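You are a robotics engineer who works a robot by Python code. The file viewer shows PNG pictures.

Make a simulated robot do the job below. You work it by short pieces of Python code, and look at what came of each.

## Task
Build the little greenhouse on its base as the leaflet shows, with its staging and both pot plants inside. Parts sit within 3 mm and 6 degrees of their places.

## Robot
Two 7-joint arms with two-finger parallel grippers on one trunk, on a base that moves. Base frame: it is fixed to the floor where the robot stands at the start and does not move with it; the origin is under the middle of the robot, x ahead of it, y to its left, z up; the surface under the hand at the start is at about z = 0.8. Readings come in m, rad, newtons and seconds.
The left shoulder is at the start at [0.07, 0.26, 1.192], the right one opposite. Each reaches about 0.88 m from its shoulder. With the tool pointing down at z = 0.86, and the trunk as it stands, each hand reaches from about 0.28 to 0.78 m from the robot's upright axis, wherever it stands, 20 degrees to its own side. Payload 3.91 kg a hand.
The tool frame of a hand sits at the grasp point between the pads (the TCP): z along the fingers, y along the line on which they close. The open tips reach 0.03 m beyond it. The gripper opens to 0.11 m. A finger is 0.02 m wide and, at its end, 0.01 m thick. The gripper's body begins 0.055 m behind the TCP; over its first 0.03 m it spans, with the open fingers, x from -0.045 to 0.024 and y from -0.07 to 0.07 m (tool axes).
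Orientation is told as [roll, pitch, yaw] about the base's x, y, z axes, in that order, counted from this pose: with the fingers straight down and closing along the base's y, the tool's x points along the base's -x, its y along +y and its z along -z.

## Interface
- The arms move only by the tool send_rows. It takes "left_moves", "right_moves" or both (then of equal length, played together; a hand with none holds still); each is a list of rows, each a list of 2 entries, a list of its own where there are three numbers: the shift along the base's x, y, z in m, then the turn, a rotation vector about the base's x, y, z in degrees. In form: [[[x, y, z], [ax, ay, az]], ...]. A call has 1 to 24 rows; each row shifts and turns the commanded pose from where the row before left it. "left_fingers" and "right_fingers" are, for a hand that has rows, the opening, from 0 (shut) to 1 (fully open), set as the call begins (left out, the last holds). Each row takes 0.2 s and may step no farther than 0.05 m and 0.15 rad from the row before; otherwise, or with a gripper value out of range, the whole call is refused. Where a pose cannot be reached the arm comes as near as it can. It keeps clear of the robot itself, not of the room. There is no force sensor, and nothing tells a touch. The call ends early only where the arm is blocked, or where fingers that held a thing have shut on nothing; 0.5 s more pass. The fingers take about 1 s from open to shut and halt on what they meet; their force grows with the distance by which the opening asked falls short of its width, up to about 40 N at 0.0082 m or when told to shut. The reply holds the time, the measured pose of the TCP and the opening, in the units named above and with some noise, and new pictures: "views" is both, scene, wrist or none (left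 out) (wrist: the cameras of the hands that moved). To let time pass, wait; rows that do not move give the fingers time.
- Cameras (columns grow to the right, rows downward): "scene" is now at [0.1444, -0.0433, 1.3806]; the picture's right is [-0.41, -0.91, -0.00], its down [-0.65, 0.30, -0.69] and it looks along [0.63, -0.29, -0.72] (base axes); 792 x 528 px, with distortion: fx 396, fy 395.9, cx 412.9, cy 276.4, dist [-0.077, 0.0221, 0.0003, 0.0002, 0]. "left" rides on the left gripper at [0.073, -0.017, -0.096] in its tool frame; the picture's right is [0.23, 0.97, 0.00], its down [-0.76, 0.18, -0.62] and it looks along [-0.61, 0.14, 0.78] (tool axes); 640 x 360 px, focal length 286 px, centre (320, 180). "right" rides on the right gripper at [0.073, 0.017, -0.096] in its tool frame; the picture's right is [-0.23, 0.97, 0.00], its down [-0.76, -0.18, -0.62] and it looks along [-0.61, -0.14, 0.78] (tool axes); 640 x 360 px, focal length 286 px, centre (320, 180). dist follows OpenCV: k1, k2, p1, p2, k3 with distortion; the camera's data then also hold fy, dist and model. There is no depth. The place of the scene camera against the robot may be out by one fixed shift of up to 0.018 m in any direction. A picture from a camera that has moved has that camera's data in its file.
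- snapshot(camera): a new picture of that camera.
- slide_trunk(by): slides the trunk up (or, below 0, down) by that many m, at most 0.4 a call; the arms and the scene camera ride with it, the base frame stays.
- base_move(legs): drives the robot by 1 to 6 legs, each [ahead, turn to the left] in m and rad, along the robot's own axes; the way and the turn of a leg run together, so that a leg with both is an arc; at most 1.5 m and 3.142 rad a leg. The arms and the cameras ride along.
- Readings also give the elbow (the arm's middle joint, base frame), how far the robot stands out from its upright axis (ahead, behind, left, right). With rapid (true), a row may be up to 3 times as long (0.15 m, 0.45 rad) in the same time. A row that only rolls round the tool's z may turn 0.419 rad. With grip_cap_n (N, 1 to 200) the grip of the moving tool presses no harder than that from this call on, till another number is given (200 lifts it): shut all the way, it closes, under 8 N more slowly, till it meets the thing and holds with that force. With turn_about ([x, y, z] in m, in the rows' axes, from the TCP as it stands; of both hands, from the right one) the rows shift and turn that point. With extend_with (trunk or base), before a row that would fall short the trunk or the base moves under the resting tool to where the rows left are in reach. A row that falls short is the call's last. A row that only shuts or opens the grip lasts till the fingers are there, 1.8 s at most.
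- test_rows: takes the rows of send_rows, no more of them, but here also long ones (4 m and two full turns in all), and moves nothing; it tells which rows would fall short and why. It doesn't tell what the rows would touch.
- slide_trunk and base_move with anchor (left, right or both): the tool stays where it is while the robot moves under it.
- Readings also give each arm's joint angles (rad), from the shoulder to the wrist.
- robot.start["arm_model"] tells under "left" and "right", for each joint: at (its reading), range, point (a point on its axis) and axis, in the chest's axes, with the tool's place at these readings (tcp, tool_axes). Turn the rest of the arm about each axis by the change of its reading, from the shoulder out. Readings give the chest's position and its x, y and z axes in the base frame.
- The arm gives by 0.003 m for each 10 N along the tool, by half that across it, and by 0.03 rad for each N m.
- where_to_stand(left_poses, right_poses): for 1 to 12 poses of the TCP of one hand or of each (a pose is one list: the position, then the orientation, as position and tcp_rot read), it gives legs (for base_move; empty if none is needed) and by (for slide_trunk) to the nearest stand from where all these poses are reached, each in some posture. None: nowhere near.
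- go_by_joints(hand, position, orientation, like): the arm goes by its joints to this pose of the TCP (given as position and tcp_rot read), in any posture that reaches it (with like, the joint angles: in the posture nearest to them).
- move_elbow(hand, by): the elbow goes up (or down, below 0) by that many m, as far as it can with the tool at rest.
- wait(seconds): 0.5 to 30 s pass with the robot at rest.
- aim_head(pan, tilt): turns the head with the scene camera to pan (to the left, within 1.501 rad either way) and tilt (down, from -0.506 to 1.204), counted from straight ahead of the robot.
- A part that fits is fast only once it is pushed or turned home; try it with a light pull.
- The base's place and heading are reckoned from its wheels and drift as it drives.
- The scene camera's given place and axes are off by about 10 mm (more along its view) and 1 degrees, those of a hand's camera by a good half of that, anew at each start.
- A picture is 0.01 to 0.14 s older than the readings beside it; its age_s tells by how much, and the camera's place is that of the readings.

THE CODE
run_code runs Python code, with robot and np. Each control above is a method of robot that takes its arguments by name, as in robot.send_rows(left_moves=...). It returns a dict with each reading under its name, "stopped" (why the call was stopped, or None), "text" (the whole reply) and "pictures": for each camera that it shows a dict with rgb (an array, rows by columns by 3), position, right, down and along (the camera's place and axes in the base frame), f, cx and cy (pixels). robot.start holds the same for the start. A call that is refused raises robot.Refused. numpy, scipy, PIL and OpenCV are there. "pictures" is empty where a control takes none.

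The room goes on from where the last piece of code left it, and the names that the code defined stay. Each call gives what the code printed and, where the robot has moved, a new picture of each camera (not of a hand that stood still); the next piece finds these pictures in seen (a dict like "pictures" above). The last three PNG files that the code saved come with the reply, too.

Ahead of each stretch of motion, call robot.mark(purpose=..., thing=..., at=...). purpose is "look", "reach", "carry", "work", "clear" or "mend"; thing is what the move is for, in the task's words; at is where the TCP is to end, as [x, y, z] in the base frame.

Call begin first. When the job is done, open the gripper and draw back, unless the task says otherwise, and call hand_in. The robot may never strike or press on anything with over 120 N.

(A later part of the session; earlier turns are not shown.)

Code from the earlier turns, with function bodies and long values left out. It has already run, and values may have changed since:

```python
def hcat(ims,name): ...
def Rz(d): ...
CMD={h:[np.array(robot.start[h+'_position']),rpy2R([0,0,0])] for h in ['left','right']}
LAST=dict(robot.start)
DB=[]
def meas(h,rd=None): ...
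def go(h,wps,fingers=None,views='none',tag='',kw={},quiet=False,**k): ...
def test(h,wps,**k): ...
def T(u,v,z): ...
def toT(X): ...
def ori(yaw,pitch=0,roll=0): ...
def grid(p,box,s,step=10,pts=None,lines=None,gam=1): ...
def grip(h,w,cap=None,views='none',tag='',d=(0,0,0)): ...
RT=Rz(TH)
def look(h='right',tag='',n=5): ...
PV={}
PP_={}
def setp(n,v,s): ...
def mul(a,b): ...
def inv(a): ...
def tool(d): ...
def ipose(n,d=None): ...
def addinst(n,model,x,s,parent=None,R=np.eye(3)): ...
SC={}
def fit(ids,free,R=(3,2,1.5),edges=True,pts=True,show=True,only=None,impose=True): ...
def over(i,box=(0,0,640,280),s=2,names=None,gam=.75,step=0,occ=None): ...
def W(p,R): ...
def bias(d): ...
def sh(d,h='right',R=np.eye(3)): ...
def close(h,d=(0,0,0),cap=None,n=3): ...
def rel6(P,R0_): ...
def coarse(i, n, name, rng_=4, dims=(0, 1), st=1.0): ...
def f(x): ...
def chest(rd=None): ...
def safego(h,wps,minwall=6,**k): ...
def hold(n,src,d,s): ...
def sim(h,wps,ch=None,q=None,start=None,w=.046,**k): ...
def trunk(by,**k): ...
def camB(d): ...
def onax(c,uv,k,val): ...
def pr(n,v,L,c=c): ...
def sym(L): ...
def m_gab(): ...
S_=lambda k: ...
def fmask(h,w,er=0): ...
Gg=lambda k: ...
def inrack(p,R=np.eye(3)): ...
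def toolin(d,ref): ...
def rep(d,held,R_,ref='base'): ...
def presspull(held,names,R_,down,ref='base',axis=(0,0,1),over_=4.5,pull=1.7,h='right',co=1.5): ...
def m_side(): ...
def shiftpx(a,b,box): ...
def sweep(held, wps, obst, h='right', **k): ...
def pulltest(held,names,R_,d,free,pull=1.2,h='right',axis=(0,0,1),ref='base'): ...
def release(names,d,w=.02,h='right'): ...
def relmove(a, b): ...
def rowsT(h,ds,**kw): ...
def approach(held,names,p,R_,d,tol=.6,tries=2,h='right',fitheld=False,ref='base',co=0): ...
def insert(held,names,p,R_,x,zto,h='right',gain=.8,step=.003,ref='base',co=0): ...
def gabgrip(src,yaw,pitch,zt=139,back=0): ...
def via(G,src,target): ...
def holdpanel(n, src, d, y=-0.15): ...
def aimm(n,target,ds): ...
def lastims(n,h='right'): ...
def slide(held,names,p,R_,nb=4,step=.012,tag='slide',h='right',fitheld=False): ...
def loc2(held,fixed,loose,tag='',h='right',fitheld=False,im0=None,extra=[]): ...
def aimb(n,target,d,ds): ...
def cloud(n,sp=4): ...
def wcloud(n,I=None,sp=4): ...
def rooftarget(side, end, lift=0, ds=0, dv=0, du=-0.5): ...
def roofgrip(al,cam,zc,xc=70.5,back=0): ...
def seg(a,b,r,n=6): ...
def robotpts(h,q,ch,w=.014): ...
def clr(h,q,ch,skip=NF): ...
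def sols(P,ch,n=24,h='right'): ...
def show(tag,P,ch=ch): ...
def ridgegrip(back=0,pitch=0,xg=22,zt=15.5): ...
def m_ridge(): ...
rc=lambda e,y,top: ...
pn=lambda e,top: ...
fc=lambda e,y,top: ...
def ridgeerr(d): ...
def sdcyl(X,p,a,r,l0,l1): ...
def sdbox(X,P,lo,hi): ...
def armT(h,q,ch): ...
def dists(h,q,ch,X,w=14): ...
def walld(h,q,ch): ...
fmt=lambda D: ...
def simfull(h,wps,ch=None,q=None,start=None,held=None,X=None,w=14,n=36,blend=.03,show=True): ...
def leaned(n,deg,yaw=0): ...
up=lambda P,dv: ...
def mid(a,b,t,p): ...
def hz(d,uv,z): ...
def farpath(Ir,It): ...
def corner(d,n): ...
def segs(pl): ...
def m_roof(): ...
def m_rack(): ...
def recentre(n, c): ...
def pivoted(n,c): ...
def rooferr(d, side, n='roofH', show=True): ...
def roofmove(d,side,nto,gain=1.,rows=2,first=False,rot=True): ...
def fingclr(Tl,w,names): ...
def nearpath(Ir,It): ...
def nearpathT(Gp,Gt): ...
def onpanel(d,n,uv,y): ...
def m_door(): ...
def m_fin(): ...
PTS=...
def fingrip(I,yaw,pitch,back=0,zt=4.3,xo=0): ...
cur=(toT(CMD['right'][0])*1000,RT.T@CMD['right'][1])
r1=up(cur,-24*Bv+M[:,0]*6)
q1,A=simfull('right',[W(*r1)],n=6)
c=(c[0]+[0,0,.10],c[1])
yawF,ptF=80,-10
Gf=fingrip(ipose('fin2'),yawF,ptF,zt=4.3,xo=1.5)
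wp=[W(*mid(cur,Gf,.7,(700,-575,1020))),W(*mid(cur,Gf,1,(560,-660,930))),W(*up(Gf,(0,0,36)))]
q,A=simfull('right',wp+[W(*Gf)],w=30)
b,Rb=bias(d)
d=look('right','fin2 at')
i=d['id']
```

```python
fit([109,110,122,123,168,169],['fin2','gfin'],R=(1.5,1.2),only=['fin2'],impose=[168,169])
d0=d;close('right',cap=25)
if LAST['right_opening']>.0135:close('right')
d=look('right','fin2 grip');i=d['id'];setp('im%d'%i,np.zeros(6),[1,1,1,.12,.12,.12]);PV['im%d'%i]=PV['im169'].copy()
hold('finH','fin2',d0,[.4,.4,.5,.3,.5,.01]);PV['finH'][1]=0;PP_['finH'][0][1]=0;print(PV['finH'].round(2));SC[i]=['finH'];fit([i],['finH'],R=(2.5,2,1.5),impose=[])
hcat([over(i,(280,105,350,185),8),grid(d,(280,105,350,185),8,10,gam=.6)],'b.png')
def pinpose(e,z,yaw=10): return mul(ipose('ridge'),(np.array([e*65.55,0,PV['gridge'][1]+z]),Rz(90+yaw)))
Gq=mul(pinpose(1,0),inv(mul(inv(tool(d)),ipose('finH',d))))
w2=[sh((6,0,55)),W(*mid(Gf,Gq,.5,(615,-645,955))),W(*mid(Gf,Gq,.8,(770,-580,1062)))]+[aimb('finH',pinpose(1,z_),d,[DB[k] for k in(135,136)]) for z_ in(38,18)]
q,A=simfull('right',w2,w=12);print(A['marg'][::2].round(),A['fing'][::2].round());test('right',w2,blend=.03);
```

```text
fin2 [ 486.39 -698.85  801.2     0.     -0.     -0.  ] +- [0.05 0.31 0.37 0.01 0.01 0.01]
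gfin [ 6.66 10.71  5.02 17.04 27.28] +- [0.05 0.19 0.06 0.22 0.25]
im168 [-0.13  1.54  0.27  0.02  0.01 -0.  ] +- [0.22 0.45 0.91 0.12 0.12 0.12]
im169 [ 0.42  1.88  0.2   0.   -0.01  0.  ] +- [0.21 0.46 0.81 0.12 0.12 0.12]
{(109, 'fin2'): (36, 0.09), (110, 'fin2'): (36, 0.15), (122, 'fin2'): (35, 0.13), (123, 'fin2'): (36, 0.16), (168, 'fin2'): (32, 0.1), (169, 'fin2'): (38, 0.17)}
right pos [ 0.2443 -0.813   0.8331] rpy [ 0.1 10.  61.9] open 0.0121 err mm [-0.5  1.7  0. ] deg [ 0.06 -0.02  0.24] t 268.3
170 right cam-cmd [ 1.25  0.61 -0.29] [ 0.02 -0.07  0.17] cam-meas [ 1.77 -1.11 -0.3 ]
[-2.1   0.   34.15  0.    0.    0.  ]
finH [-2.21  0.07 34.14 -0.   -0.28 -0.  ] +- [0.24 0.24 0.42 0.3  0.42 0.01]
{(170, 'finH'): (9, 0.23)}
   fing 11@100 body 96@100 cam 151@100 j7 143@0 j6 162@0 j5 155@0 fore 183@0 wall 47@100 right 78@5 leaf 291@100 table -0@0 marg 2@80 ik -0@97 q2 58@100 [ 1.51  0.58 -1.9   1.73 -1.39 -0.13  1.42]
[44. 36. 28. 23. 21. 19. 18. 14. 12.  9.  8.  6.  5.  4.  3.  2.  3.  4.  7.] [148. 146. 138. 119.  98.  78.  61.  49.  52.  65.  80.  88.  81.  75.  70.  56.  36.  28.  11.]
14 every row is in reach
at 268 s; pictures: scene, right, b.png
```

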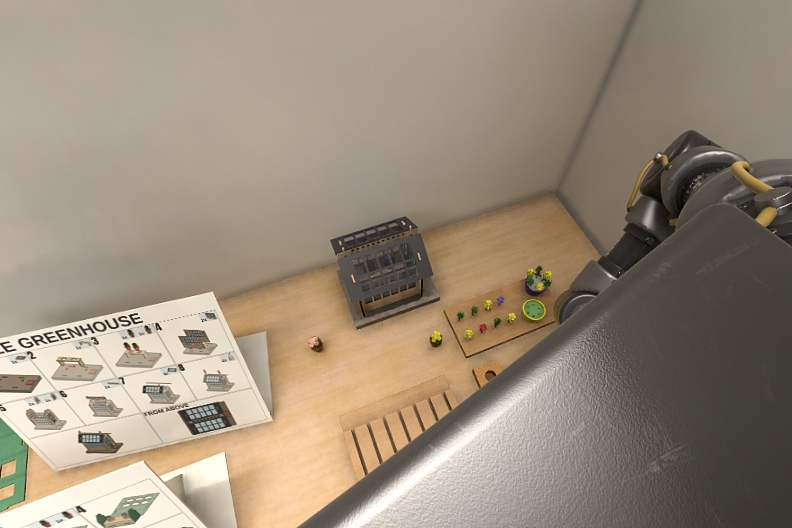

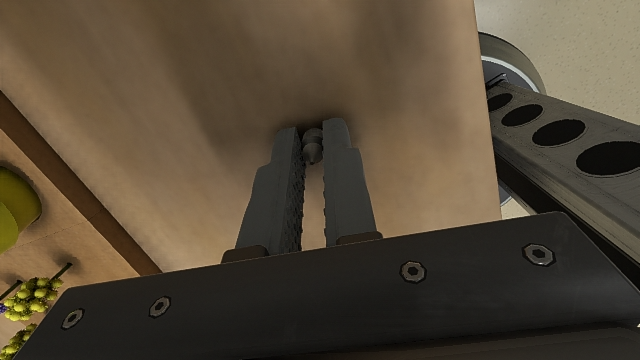

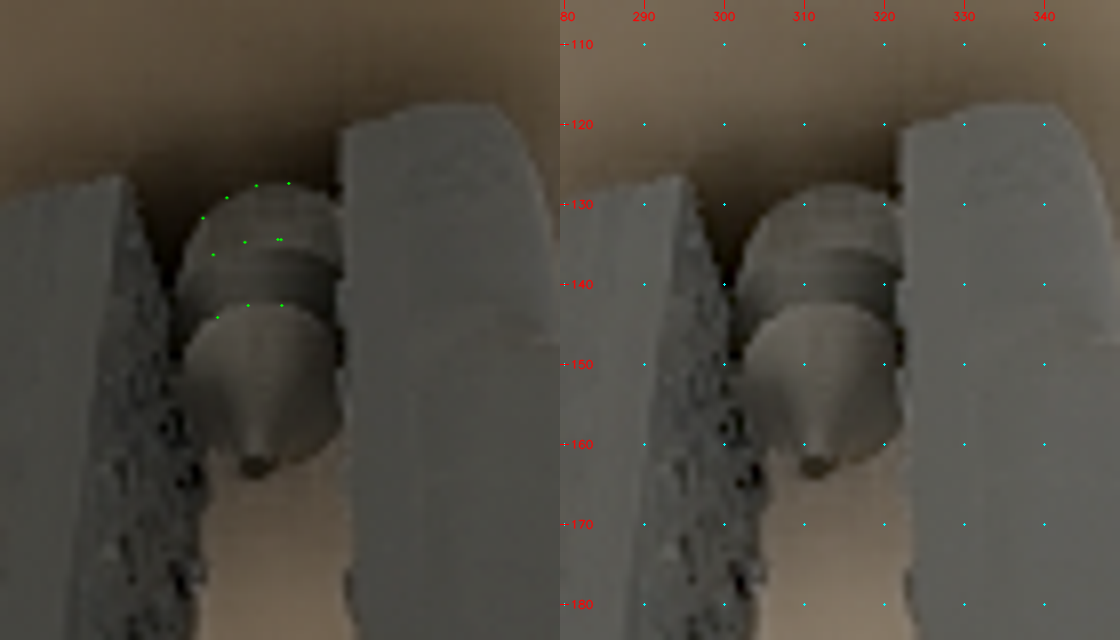

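```python
robot.mark(purpose='carry',thing='finial',at=[float(x) for x in W(*Gq)[0]])
safego('right',w2,blend=.03,step=.035,fingers=0)
FT=['roofN','roofF','ridge','gabD','gabP','sideF','sideN','base']
d=look('right','fin2 pre-place');i=d['id'];SC[i]=FT+['finH'];setp('im%d'%i,np.zeros(6),[1,1,1,.12,.12,.12]);PV['im%d'%i]=np.array([.6,.7,-.3,.05,-.15,.1]);coarse(i,'roofN','im%d'%i,3,(0,1),.5)
fit([i],[],R=(3.5,3,2.5,2,1.5));fit([i,140,135,152,166],['finH','roofN','roofF','ridge'],R=(2,1.5))
def finerr(d,e,n='finH'):
    x=rel6(mul(inv(pinpose(e,0,0)),ipose(n,d)),np.eye(3));ax=(ipose('base')[1].T@ipose(n,d)[1])[:,2];print('finial foot vs pin root',x[:3].round(2),'lean deg',np.degrees(ax[:2]).round(2),'bias',bias(d)[0].round(2));return x
x=finerr(d,1)
over(i,(60,0,560,260),3).save('a.png');hcat([over(i,(270,85,360,185),8),grid(d,(270,85,360,185),8,10,gam=.6)],'b.png')
```

```text
clear: wall 46 (end 46) leaflet 291 rightwall 79 table -0 ikerr 0.1 q [ 1.5   0.58 -1.89  1.73 -1.41 -0.14  1.42]
14 every row is in reach
right pos [ 0.6345 -0.7739  1.0463] rpy [-0.1 10.  69.8] open 0.0121 err mm [ 0.7 -1.2  3.2] deg [ 0.13 -0.29 -0.16] t 272.0
q [1.642, 0.534, -2.121, 1.763, -1.23, -0.052, 1.471] chest z 1.4156
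171 right cam-cmd [ 0.49 -0.76  3.17] [ 0.03 -0.29 -0.2 ] cam-meas [-0.23  0.45 -0.06]
im171 [ 0.15  1.21 -0.19  0.05 -0.15  0.04] +- [0.11 0.12 0.16 0.05 0.05 0.05]
{(171, 'roofN'): (53, 0.14), (171, 'roofF'): (31, 0.13), (171, 'ridge'): (17, 0.7), (171, 'gabD'): (46, 0.21), (171, 'sideF'): (21, 0.19), (171, 'sideN'): (17, 0.27), (171, 'base'): (19, 0.32), (171, 'finH'): (10, 0.4)}
finH [-2.3   0.03 34.    0.01  0.07  0.  ] +- [0.23 0.23 0.42 0.3  0.4  0.01]
roofN [-41.74  -0.09 136.48  -0.02  -0.14  -0.16] +- [0.14 0.14 0.24 0.17 0.1  0.1 ]
roofF [ 40.75  -0.64 136.63   0.02  -0.18   0.08] +- [0.2  0.17 0.26 0.18 0.07 0.15]
ridge [ -0.37  -0.14 142.12   0.09  -0.01  -0.06] +- [0.11 0.12 0.5  0.17 0.12 0.07]
im171 [-0.01  1.19 -0.41  0.06 -0.18  0.05] +- [0.13 0.15 0.25 0.05 0.05 0.06]
im140 [ 0.74  0.9  -0.91  0.22 -0.18  0.11] +- [0.06 0.04 0.07 0.03 0.04 0.02]
im135 [ 0.72  0.41 -0.09  0.   -0.17  0.1 ] +- [0.09 0.05 0.09 0.03 0.04 0.03]
im152 [ 1.    2.27  0.89 -0.17 -0.01  0.09] +- [0.06 0.1  0.04 0.05 0.03 0.05]
im166 [ 1.26  0.99  1.38 -0.16 -0.07 -0.07] +- [0.05 0.1  0.04 0.05 0.02 0.03]
{(171, 'roofN'): (53, 0.13), (171, 'roofF'): (34, 0.13), (171, 'ridge'): (17, 0.33), (171, 'gabD'): (47, 0.14), (171, 'sideF'): (21, 0.17), (171, 'sideN'): (17, 0.25), (171, 'base'): (19, 0.32), (171, 'finH'): (10, 0.09), (140, 'gabD'): (141, 0.2), (140, 'gabP'): (49, 0.1), (140, 'sideF'): (69, 0.15), (140, 'sideN'): (100, 0.14), (140, 'stag'): (30, 0.25), (140, 'ridge'): (80, 0.13), (140, 'red'): (6, 0.25), (140, 'purple'): (7, 0.14), (135, 'gabD'): (97, 0.11), (135, 'gabP'): (51, 0.15), (135, 'sideF'): (63, 0.13), (135, 'sideN'): (94, 0.14), (135, 'stag'): (38, 0.14), (135, 'red'): (6, 0.12), (135, 'purple'): (8, 0.14), (135, 'ridgeH'): (58, 0.16), (152, 'door'): (591, 0.16),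 (152, 'gabD'): (97, 0.25), (152, 'sideF'): (78, 0.47), (152, 'sideN'): (85, 1.0), (152, 'ridge'): (2, 0.07), (152, 'base'): (5, 0.57), (152, 'roofF'): (59, 0.08), (166, 'door'): (538, 0.16), (166, 'gabD'): (112, 0.21), (166, 'sideF'): (88, 0.31), (166, 'sideN'): (103, 0.61), (166, 'ridge'): (4, 0.64), (166, 'base'): (36, 0.22), (166, 'roofF'): (6, 0.07), (166, 'roofN'): (76, 0.09)}
finial foot vs pin root [-0.14  0.53 19.58] lean deg [-0.21  0.01] bias [1.05 0.27 2.81]
at 272 s; pictures: scene, right, a.png, b.png
```

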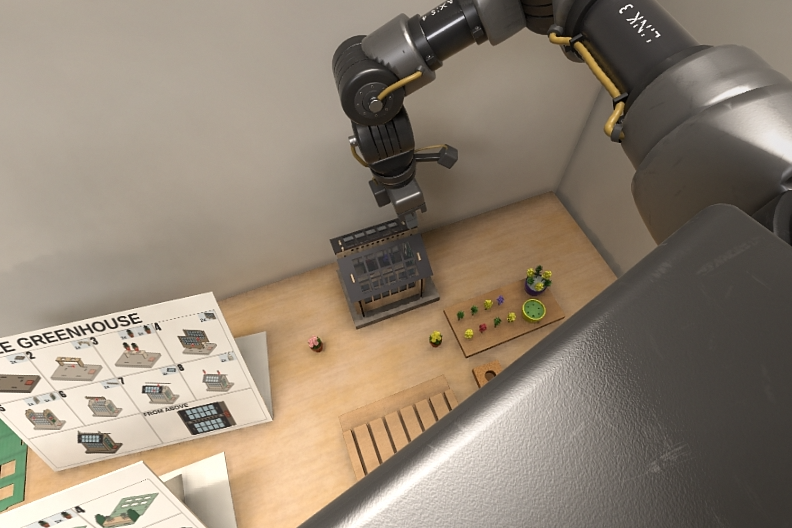

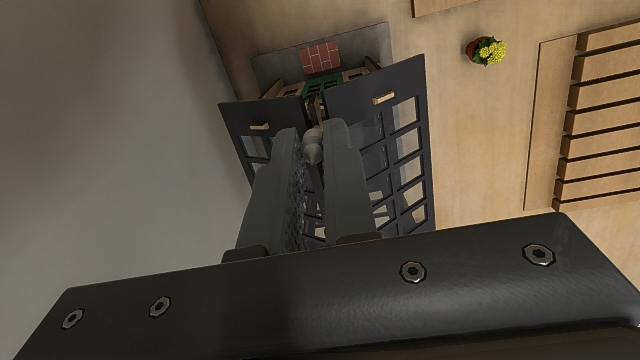

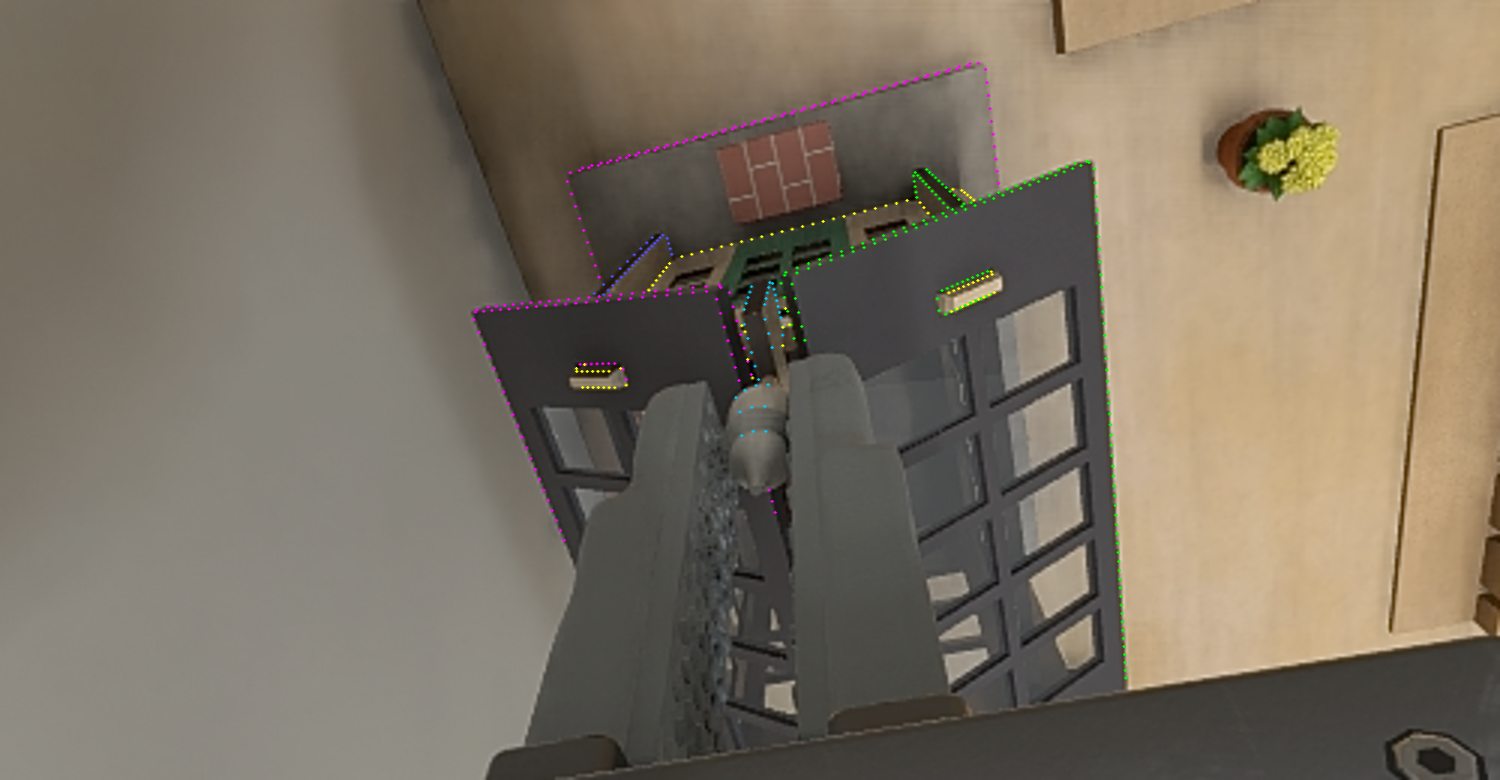

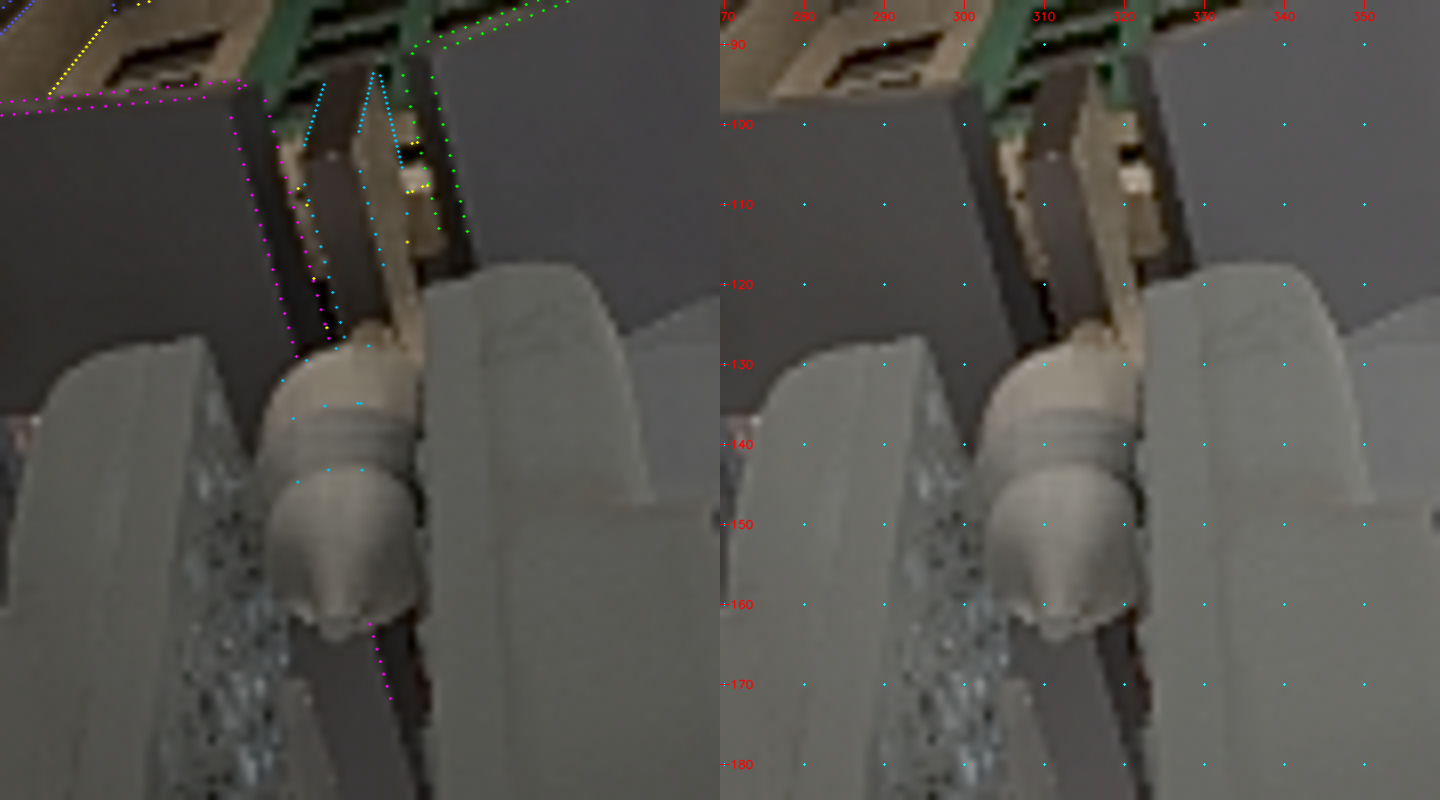

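```python
PTS+=[(i,'ridge',rc(1,0,1),(311,103.8),.4),(i,'ridge',rc(1,0,0),(313.3,92.6),.5),(i,'ridge',lambda:[65.55+1.9,0,PV['gridge'][1]],(315.5,124.4),.4)]
setp('ridge',PV['ridge'].copy(),[.35,.35,.3,.1,.4,.1]);fit([i],['ridge','roofN','roofF'],R=(2,1.5));x=finerr(d,1)
def finstep(d,e,zto,gain=.7,n=3,first=False,h='right',nm='finH',tag='fin'):
    x=rel6(mul(inv(pinpose(e,0,0)),ipose(nm,d)),np.eye(3));c_=ipose('base')[1]@np.r_[-x[:2]*gain,0]
    go(h,([sh(c_+[0,0,-.5],h)] if first else [])+[sh(c_+[0,0,zto-x[2]],h)],n=n,blend=.0005,quiet=True)
    d2=loc2(nm,FT,[],tag,h,im0=PV['im%d'%d['id']]);return d2,finerr(d2,e,nm)
dpre=d;d,x=finstep(d,1,11.5)
```

```text
ridge [ -0.11  -0.12 142.16   0.08  -0.08  -0.04] +- [0.2  0.16 0.29 0.1  0.26 0.09]
roofN [-41.58  -0.03 136.33   0.13  -0.3   -0.09] +- [0.19 0.19 0.6  0.2  0.26 0.1 ]
roofF [ 40.88  -0.48 136.4    0.1   -0.02   0.04] +- [0.29 0.22 0.62 0.23 0.22 0.17]
im171 [ 0.35  1.34 -0.96  0.04 -0.09  0.08] +- [0.23 0.18 0.41 0.06 0.07 0.06]
{(171, 'roofN'): (50, 0.11), (171, 'roofF'): (33, 0.07), (171, 'ridge'): (17, 0.2), (171, 'gabD'): (47, 0.11), (171, 'sideF'): (21, 0.16), (171, 'sideN'): (17, 0.22), (171, 'base'): (19, 0.28), (171, 'finH'): (10, 0.09)}
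finial foot vs pin root [-0.05  0.64 18.98] lean deg [-0.12  0.04] bias [1.41 0.42 2.27]
172 right cam-cmd [-0.02 -1.27  2.04] [ 0.02 -0.27 -0.08] cam-meas [-0.15 -1.49 -1.97]
tool [ 843.9  -535.66 1037.92] bias [0.46 0.87 2.33] im [ 0.41  0.62 -1.68  0.   -0.14  0.02]
finial foot vs pin root [-1.    0.55 11.57] lean deg [-0.1   0.14] bias [0.46 0.87 2.33]
at 273 s; pictures: scene, right
```

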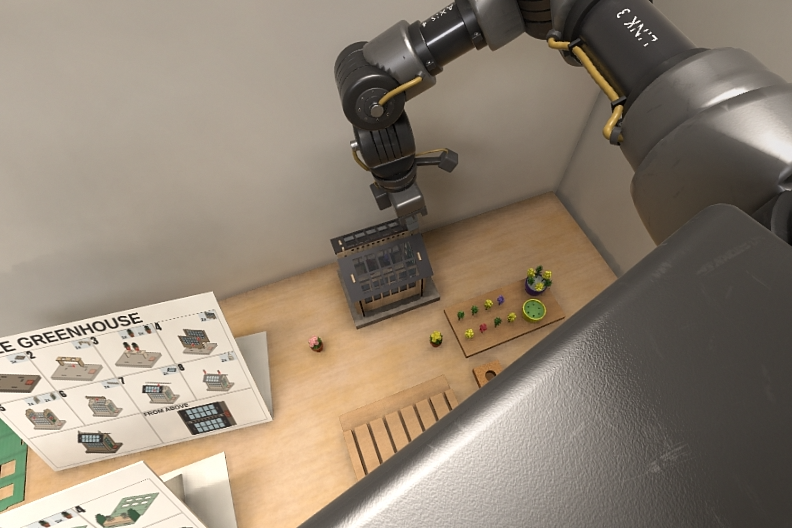

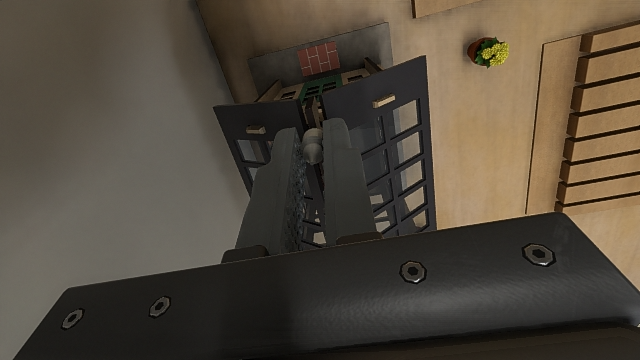

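```python
robot.mark(purpose='work',thing='finial',at=[float(x) for x in W(*Gq)[0]])
d,x=finstep(d,1,6.5,.8,3,first=True)
print(shiftpx(dpre,d,(304,132,320,163)))
hcat([grid(x_,(280,85,350,185),8,10,gam=.6) for x_ in(dpre,d)],'b.png')
```

```text
173 right cam-cmd [ 0.42 -0.69  2.65] [ 0.01 -0.19 -0.07] cam-meas [-1.01 -0.5   0.57]
tool [ 845.47 -535.53 1033.25] bias [1.24 1.46 2.73] im [-0.17  1.2   0.65  0.02 -0.12 -0.03]
finial foot vs pin root [0.52 0.72 6.9 ] lean deg [-0.05  0.14] bias [1.24 1.46 2.73]
(0.0, 0.0, 0.99)
at 274 s; pictures: scene, right, b.png
```

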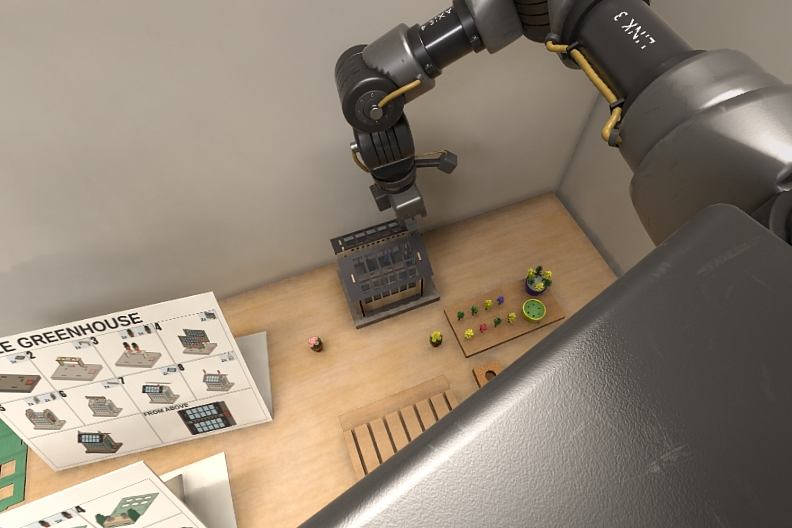

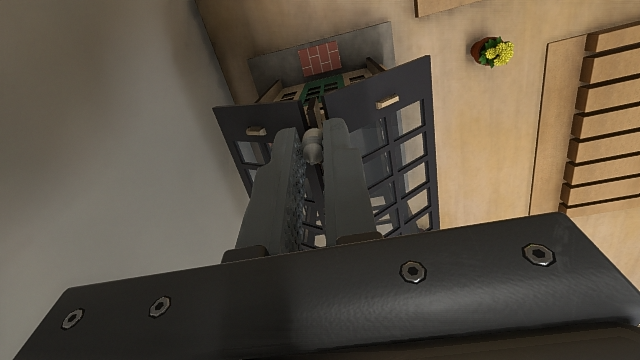

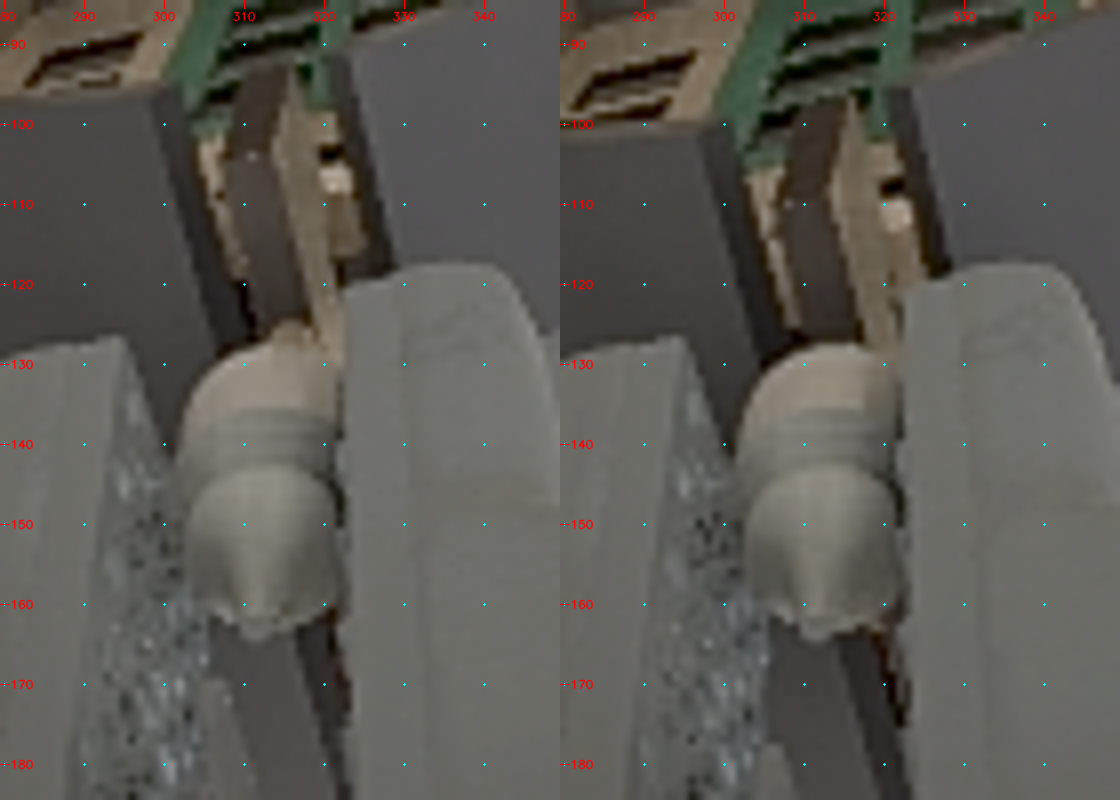

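```python
d,x=finstep(d,1,.5,.8,3,first=True)
print(shiftpx(dpre,d,(304,132,320,163)))
hcat([grid(x_,(280,85,350,185),8,10,gam=.6) for x_ in(dpre,d)],'b.png')
```

```text
174 right cam-cmd [1.09 1.55 2.81] [ 0.14 -0.3  -0.05] cam-meas [ 1.97 -0.46 -1.06]
tool [ 844.52 -535.31 1026.97] bias [0.73 2.25 2.85] im [ 2.19  0.61 -1.03  0.1  -0.06 -0.  ]
finial foot vs pin root [-0.47  1.    0.61] lean deg [-0.01 -0.01] bias [0.73 2.25 2.85]
(0.125, 0.0, 0.97)
at 275 s; pictures: scene, right, b.png
```

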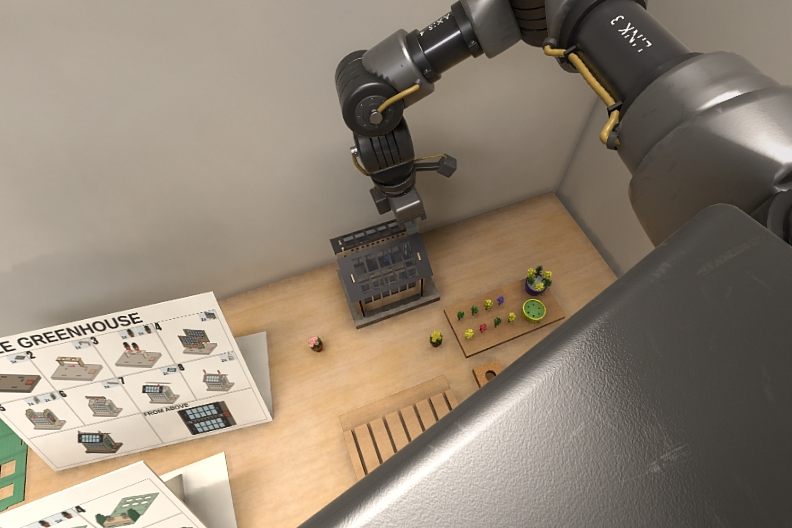

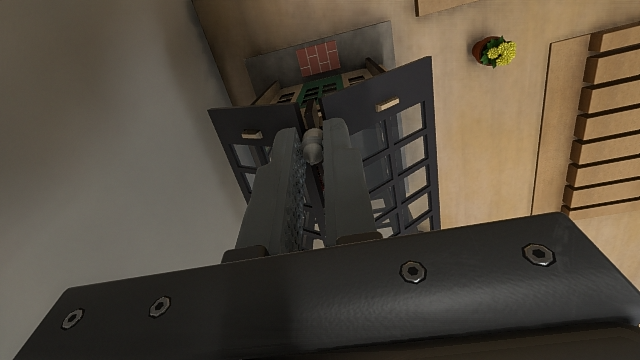

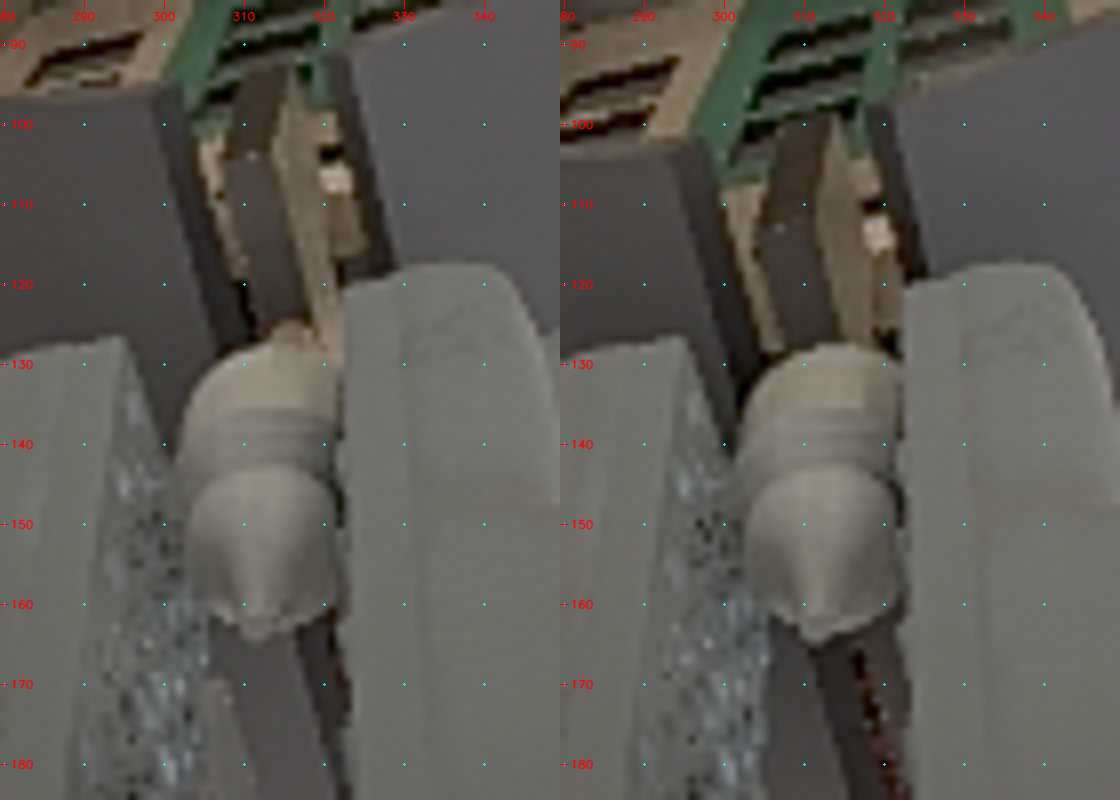

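```python
rowsT('right',[(.1,.7,-1.8),(0,.4,-1.7),(0,0,-1.5),(0,0,0)])
dp=loc2('finH',FT,[],'fin press',im0=PV['im%d'%d['id']]);x=finerr(dp,1);print(shiftpx(dpre,dp,(304,132,320,163)))
hcat([grid(x_,(280,85,350,185),8,10,gam=.6) for x_ in(d,dp)],'b.png')
hcat([grid(DB[k],(290,105,370,185),7,10,gam=.6) for k in(9,11,108)],'c.png')
```

```text
right pos [ 0.634  -0.7722  1.0263] rpy [-0.2 10.1 69.8] open 0.0121 err mm [-0.1  1.   7.2] deg [-0.07 -0.33 -0.14] t 275.8
175 right cam-cmd [1.17 1.1  5.38] [-0.17 -0.31 -0.17] cam-meas [ 1.29  0.1  -1.8 ]
tool [ 844.38 -535.69 1025.49] bias [0.49 0.77 6.37] im [ 0.92 -0.15 -0.81  0.33 -0.03  0.07]
finial foot vs pin root [-0.52  0.64 -0.88] lean deg [-0.14 -0.07] bias [0.49 0.77 6.37]
(0.125, 0.0, 0.94)
at 276 s; pictures: scene, b.png, c.png
```

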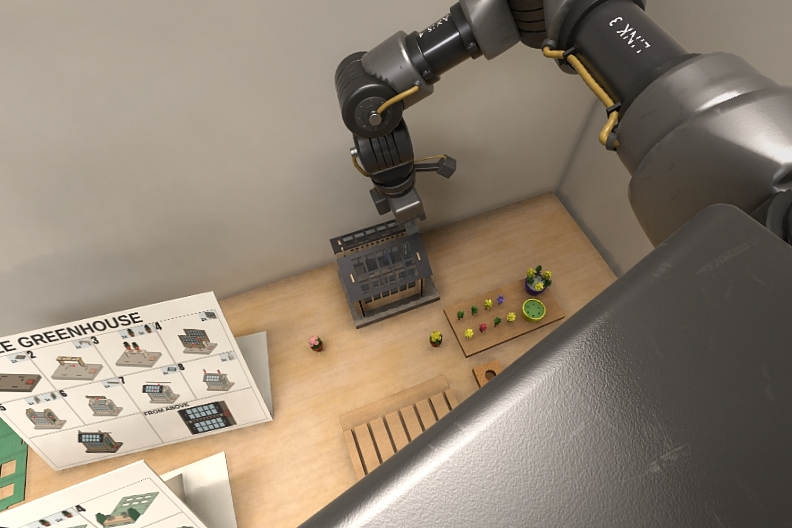

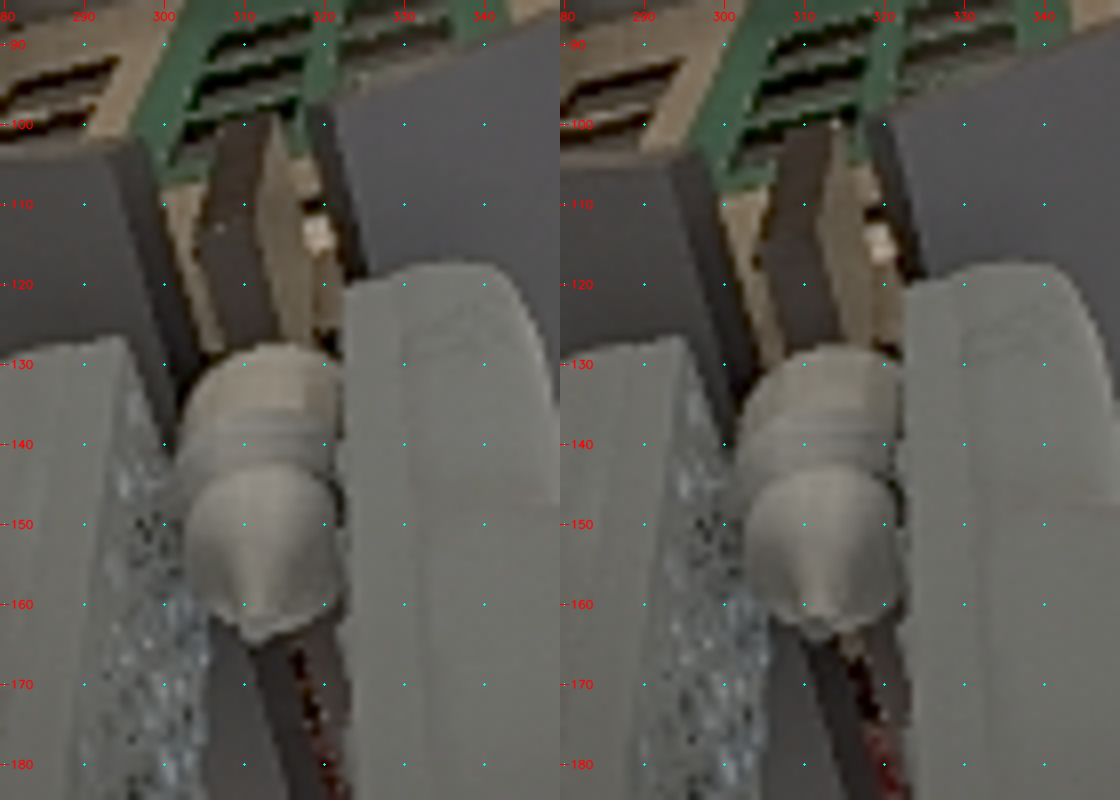

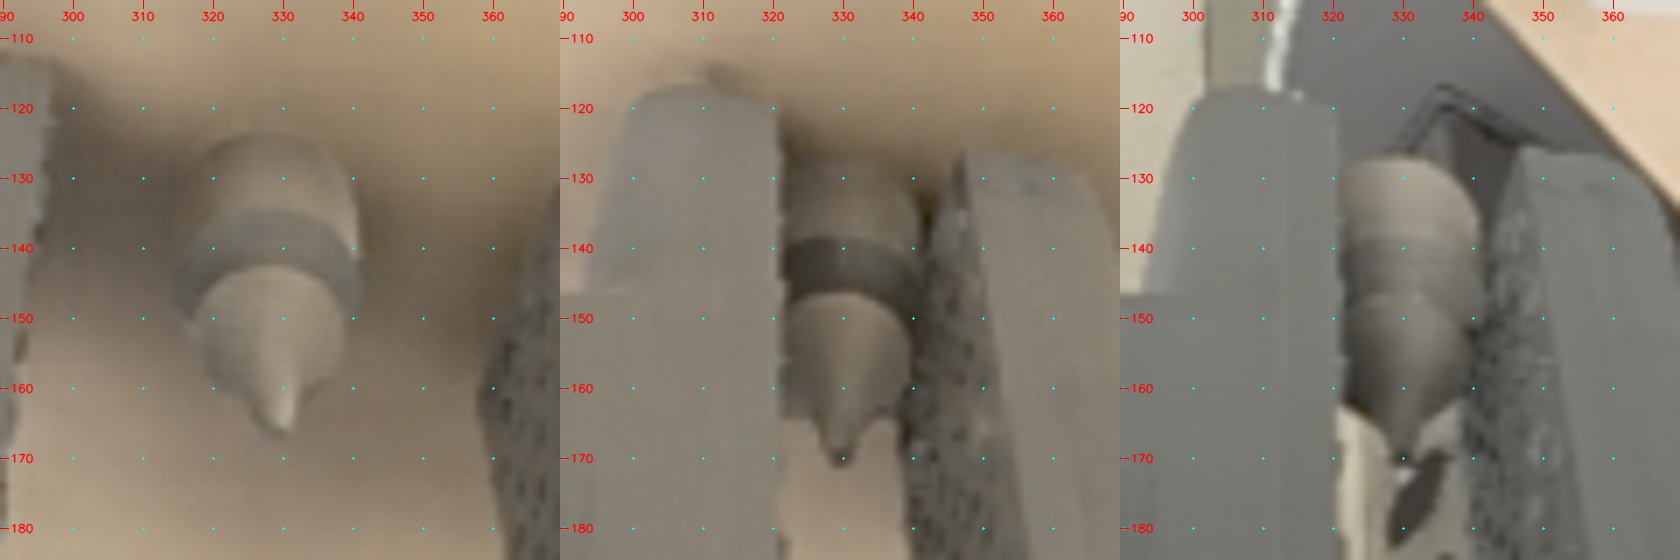

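```python
robot.mark(purpose='clear',thing='finial',at=[float(x) for x in T(.66,-.66,1.12)])
rowsT('right',[(.1,0,1.6),(0,0,1.4)])
grip('right',.026)
addinst('finD','fin',np.array([65.5,0,PV['gridge'][1],0,0,0]),[.6,.6,1.,1,1,.01],'ridge')
d=loc2(None,FT,['finD'],'finD released',im0=PV['im%d'%dp['id']])
hcat([over(d['id'],(270,85,360,185),7),grid(d,(270,85,360,185),7,10,gam=.6)],'b.png')
curL=(toT(CMD['left'][0])*1000,RT.T@CMD['left'][1]);print(curL[0],toT(meas('left')[0]))
pin=pinpose(-1,0)[0]
for dz in(0,-.08):
  c=chest();c=(c[0]+[0,0,dz],c[1])
  for yaw in(212,240,268):
    GL=(pin+[0,0,32.5],ori(yaw));st=(CMD['left'][0]+[0,0,dz],CMD['left'][1]);print(dz,yaw)
    wp=[W(*mid(curL,GL,.7,(760,-280,1200))),W(*up(GL,(0,0,70))),W(*up(GL,(0,0,22))),W(*GL)]
    q,A=simfull('left',wp,c,None,st,w=12);print(A['marg'][::3].round(),A['ik'][::3].round())
    if dz==0:test('left',wp)
```

```text
right pos [ 0.6339 -0.7725  1.0263] rpy [-0.1 10.1 69.8] open 0.0121 err mm [-0.3  0.7  4.2] deg [ 0.03 -0.25 -0.16] t 276.3
right pos [ 0.6332 -0.7727  1.0249] rpy [-0.1 10.  69.8] open 0.026 err mm [-1.   0.5  2.8] deg [ 0.08 -0.27 -0.16] t 277.1
176 right cam-cmd [-0.27 -0.05  1.58] [ 0.04 -0.19 -0.13] cam-meas [ 0.74 -0.58 -1.2 ]
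tool [ 844.12 -536.6  1024.05] bias [ 0.13 -0.14  1.93] im [ 1.26 -0.33 -0.85  0.13 -0.02  0.07] ('finD', [65.18, -0.27, 30.46, -0.16, -0.07, -0.0])
[ 530.077   149.3323 1347.1   ] [0.5293 0.1494 1.3504]
0 212
   fing 7@100 body 73@100 cam 137@100 j7 128@100 j6 171@100 j5 200@100 fore 256@100 wall 50@91 right 570@88 leaf 117@100 table 183@100 marg 1@0 ik -47@94 q2 -39@80 [ 1.23 -0.39 -1.44  0.67 -1.41 -0.36 -0.25]
[ 1. 11. 12. 14. 20. 31. 42. 40. 25. 11.  1.  1.  1.] [ -2.  -0.  -0.  -0.  -0.  -0.  -0.  -0.  -0.  -0.  -0. -43. -42.]
21 left hand would fall short: row 18, 19, 21 (row 18: joint 2, 5 at its end (1 is at the shoulder); short by 0.027 m and 0.0 rad; no clear posture reaches the last pose from here; it does with the tool turned by [-0.262, -0.07, 0.0] rad about the base axes; with extend_with the robot looks for a place from which the rows are in reach)
0 240
   fing 8@100 body 73@100 cam 147@100 j7 128@100 j6 171@100 j5 200@100 fore 256@100 wall 71@91 right 576@88 leaf 87@100 table 183@100 marg 1@0 ik -47@94 q2 -39@80 [ 1.23 -0.39 -1.44  0.67 -1.41 -0.36  0.23]
[ 1. 11. 12. 14. 20. 31. 42. 41. 26. 11.  1.  1.  1.] [ -2.  -0.  -0.  -0.  -0.  -0.  -0.  -0.  -0.  -0.  -0. -43. -42.]
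21 left hand would fall short: row 18, 19, 21 (row 18: joint 2, 5 at its end (1 is at the shoulder); short by 0.027 m and 0.017 rad; no clear posture reaches the last pose from here; it does with the tool turned by [-0.192, -0.175, 0.0] rad about the base axes; with extend_with the robot looks for a place from which the rows are in reach)
0 268
   fing 7@100 body 73@100 cam 154@100 j7 128@100 j6 171@100 j5 200@100 fore 256@100 wall 71@91 right 583@88 leaf 87@100 table 184@100 marg 1@0 ik -47@94 q2 -39@83 [ 1.23 -0.39 -1.44  0.67 -1.41 -0.36  0.72]
[ 1. 11. 12. 14. 20. 31. 42. 41. 26. 12.  1.  1.  1.] [ -2.  -0.  -0.  -0.  -0.  -0.  -0.  -0.  -0.  -0.  -0. -43. -42.]
21 left hand would fall short: row 18, 19, 21 (row 18: joint 2, 5 at its end (1 is at the shoulder); short by 0.027 m and 0.035 rad; no clear posture reaches the last pose from here; it does with the tool turned by [-0.244, -0.105, 0.0] rad about the base axes; with extend_with the robot looks for a place from which the rows are in reach)
-0.08 212
   fing -2@100 body 81@100 cam 141@100 j7 136@100 j6 179@100 j5 212@100 fore 257@100 wall 47@94 right 563@94 leaf 130@69 table 192@100 marg 1@0 ik -32@100 q2 -39@83 [ 1.43 -0.39 -1.49  0.82 -1.46 -0.19 -0.05]
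[ 1. 11. 14. 17. 24. 34. 46. 42. 27. 12.  1.  1.  1.] [ -2.  -0.  -0.  -0.  -0.  -0.  -0.  -0.  -0.  -0.  -1. -29. -32.]
-0.08 240
   fing -3@100 body 81@100 cam 145@100 j7 136@100 j6 179@100 j5 212@100 fore 257@100 wall 69@94 right 569@94 leaf 104@100 table 192@100 marg 1@0 ik -32@100 q2 -39@83 [ 1.43 -0.39 -1.49  0.82 -1.46 -0.19  0.44]
[ 1. 11. 14. 17. 24. 34. 47. 42. 27. 13.  1.  1.  1.] [ -2.  -0.  -0.  -0.  -0.  -0.  -0.  -0.  -0.  -0.  -1. -29. -32.]
-0.08 268
   fing 2@100 body 81@100 cam 147@100 j7 136@100 j6 179@100 j5 212@100 fore 257@100 wall 74@94 right 577@94 leaf 104@100 table 192@100 marg 1@0 ik -32@100 q2 -39@83 [ 1.43 -0.39 -1.49  0.82 -1.46 -0.19  0.92]
[ 1. 11. 14. 17. 24. 34. 47. 42. 27. 13.  1.  1.  1.] [ -2.  -0.  -0.  -0.  -0.  -0.  -0.  -0.  -0.  -0.  -1. -29. -32.]
at 277 s; pictures: scene, right, b.png
```

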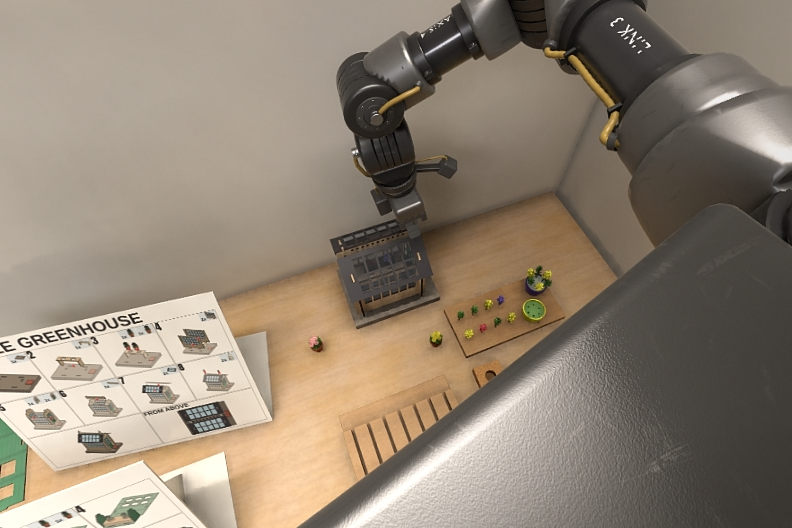

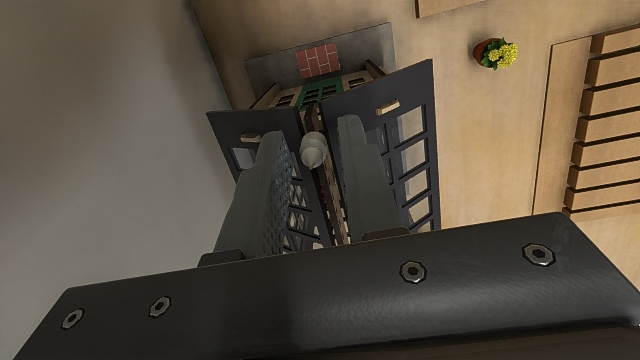

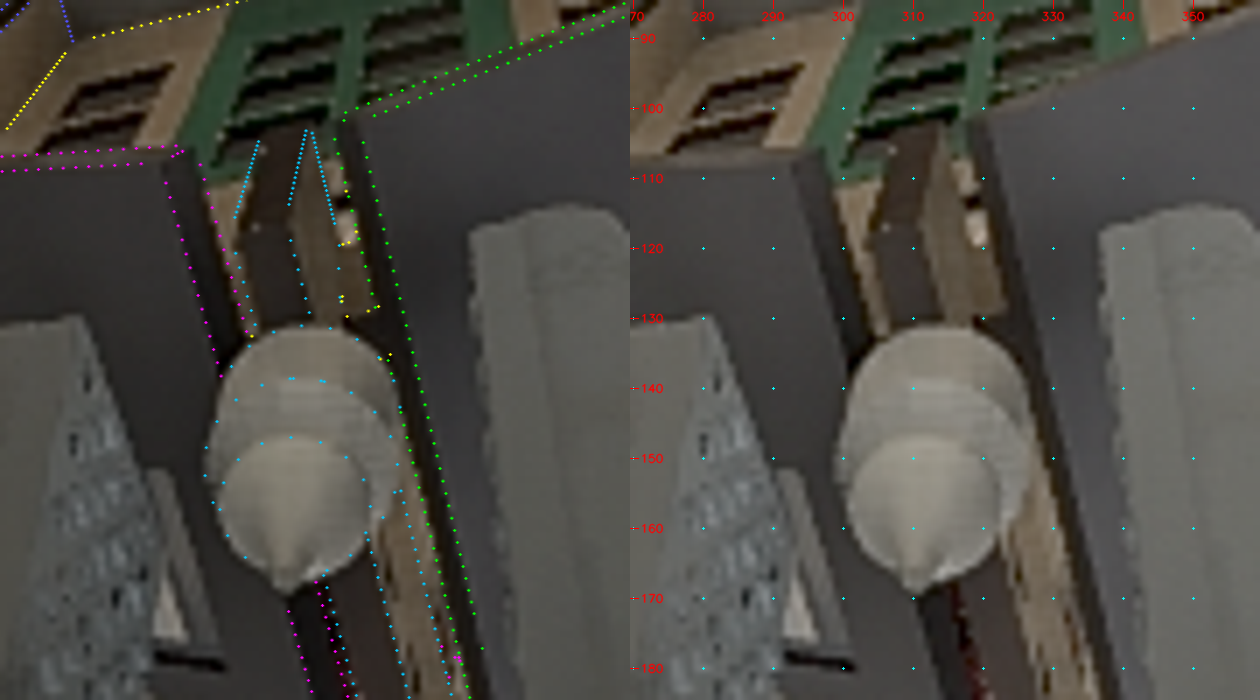

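```python
print(meas('left'),meas('right'))
```

```text
(array([ 0.5495, -0.0234,  1.3504]), array([[ 0.9705,  0.2412,  0.    ],
       [ 0.2412, -0.9705,  0.    ],
       [ 0.    ,  0.    , -1.    ]])) (array([ 0.6332, -0.7727,  1.0249]), array([[-0.3402, -0.9385, -0.0592],
       [-0.9241,  0.3454, -0.1637],
       [ 0.1741, -0.001 , -0.9847]]))
at 277 s; pictures: none, as the robot has not moved
```

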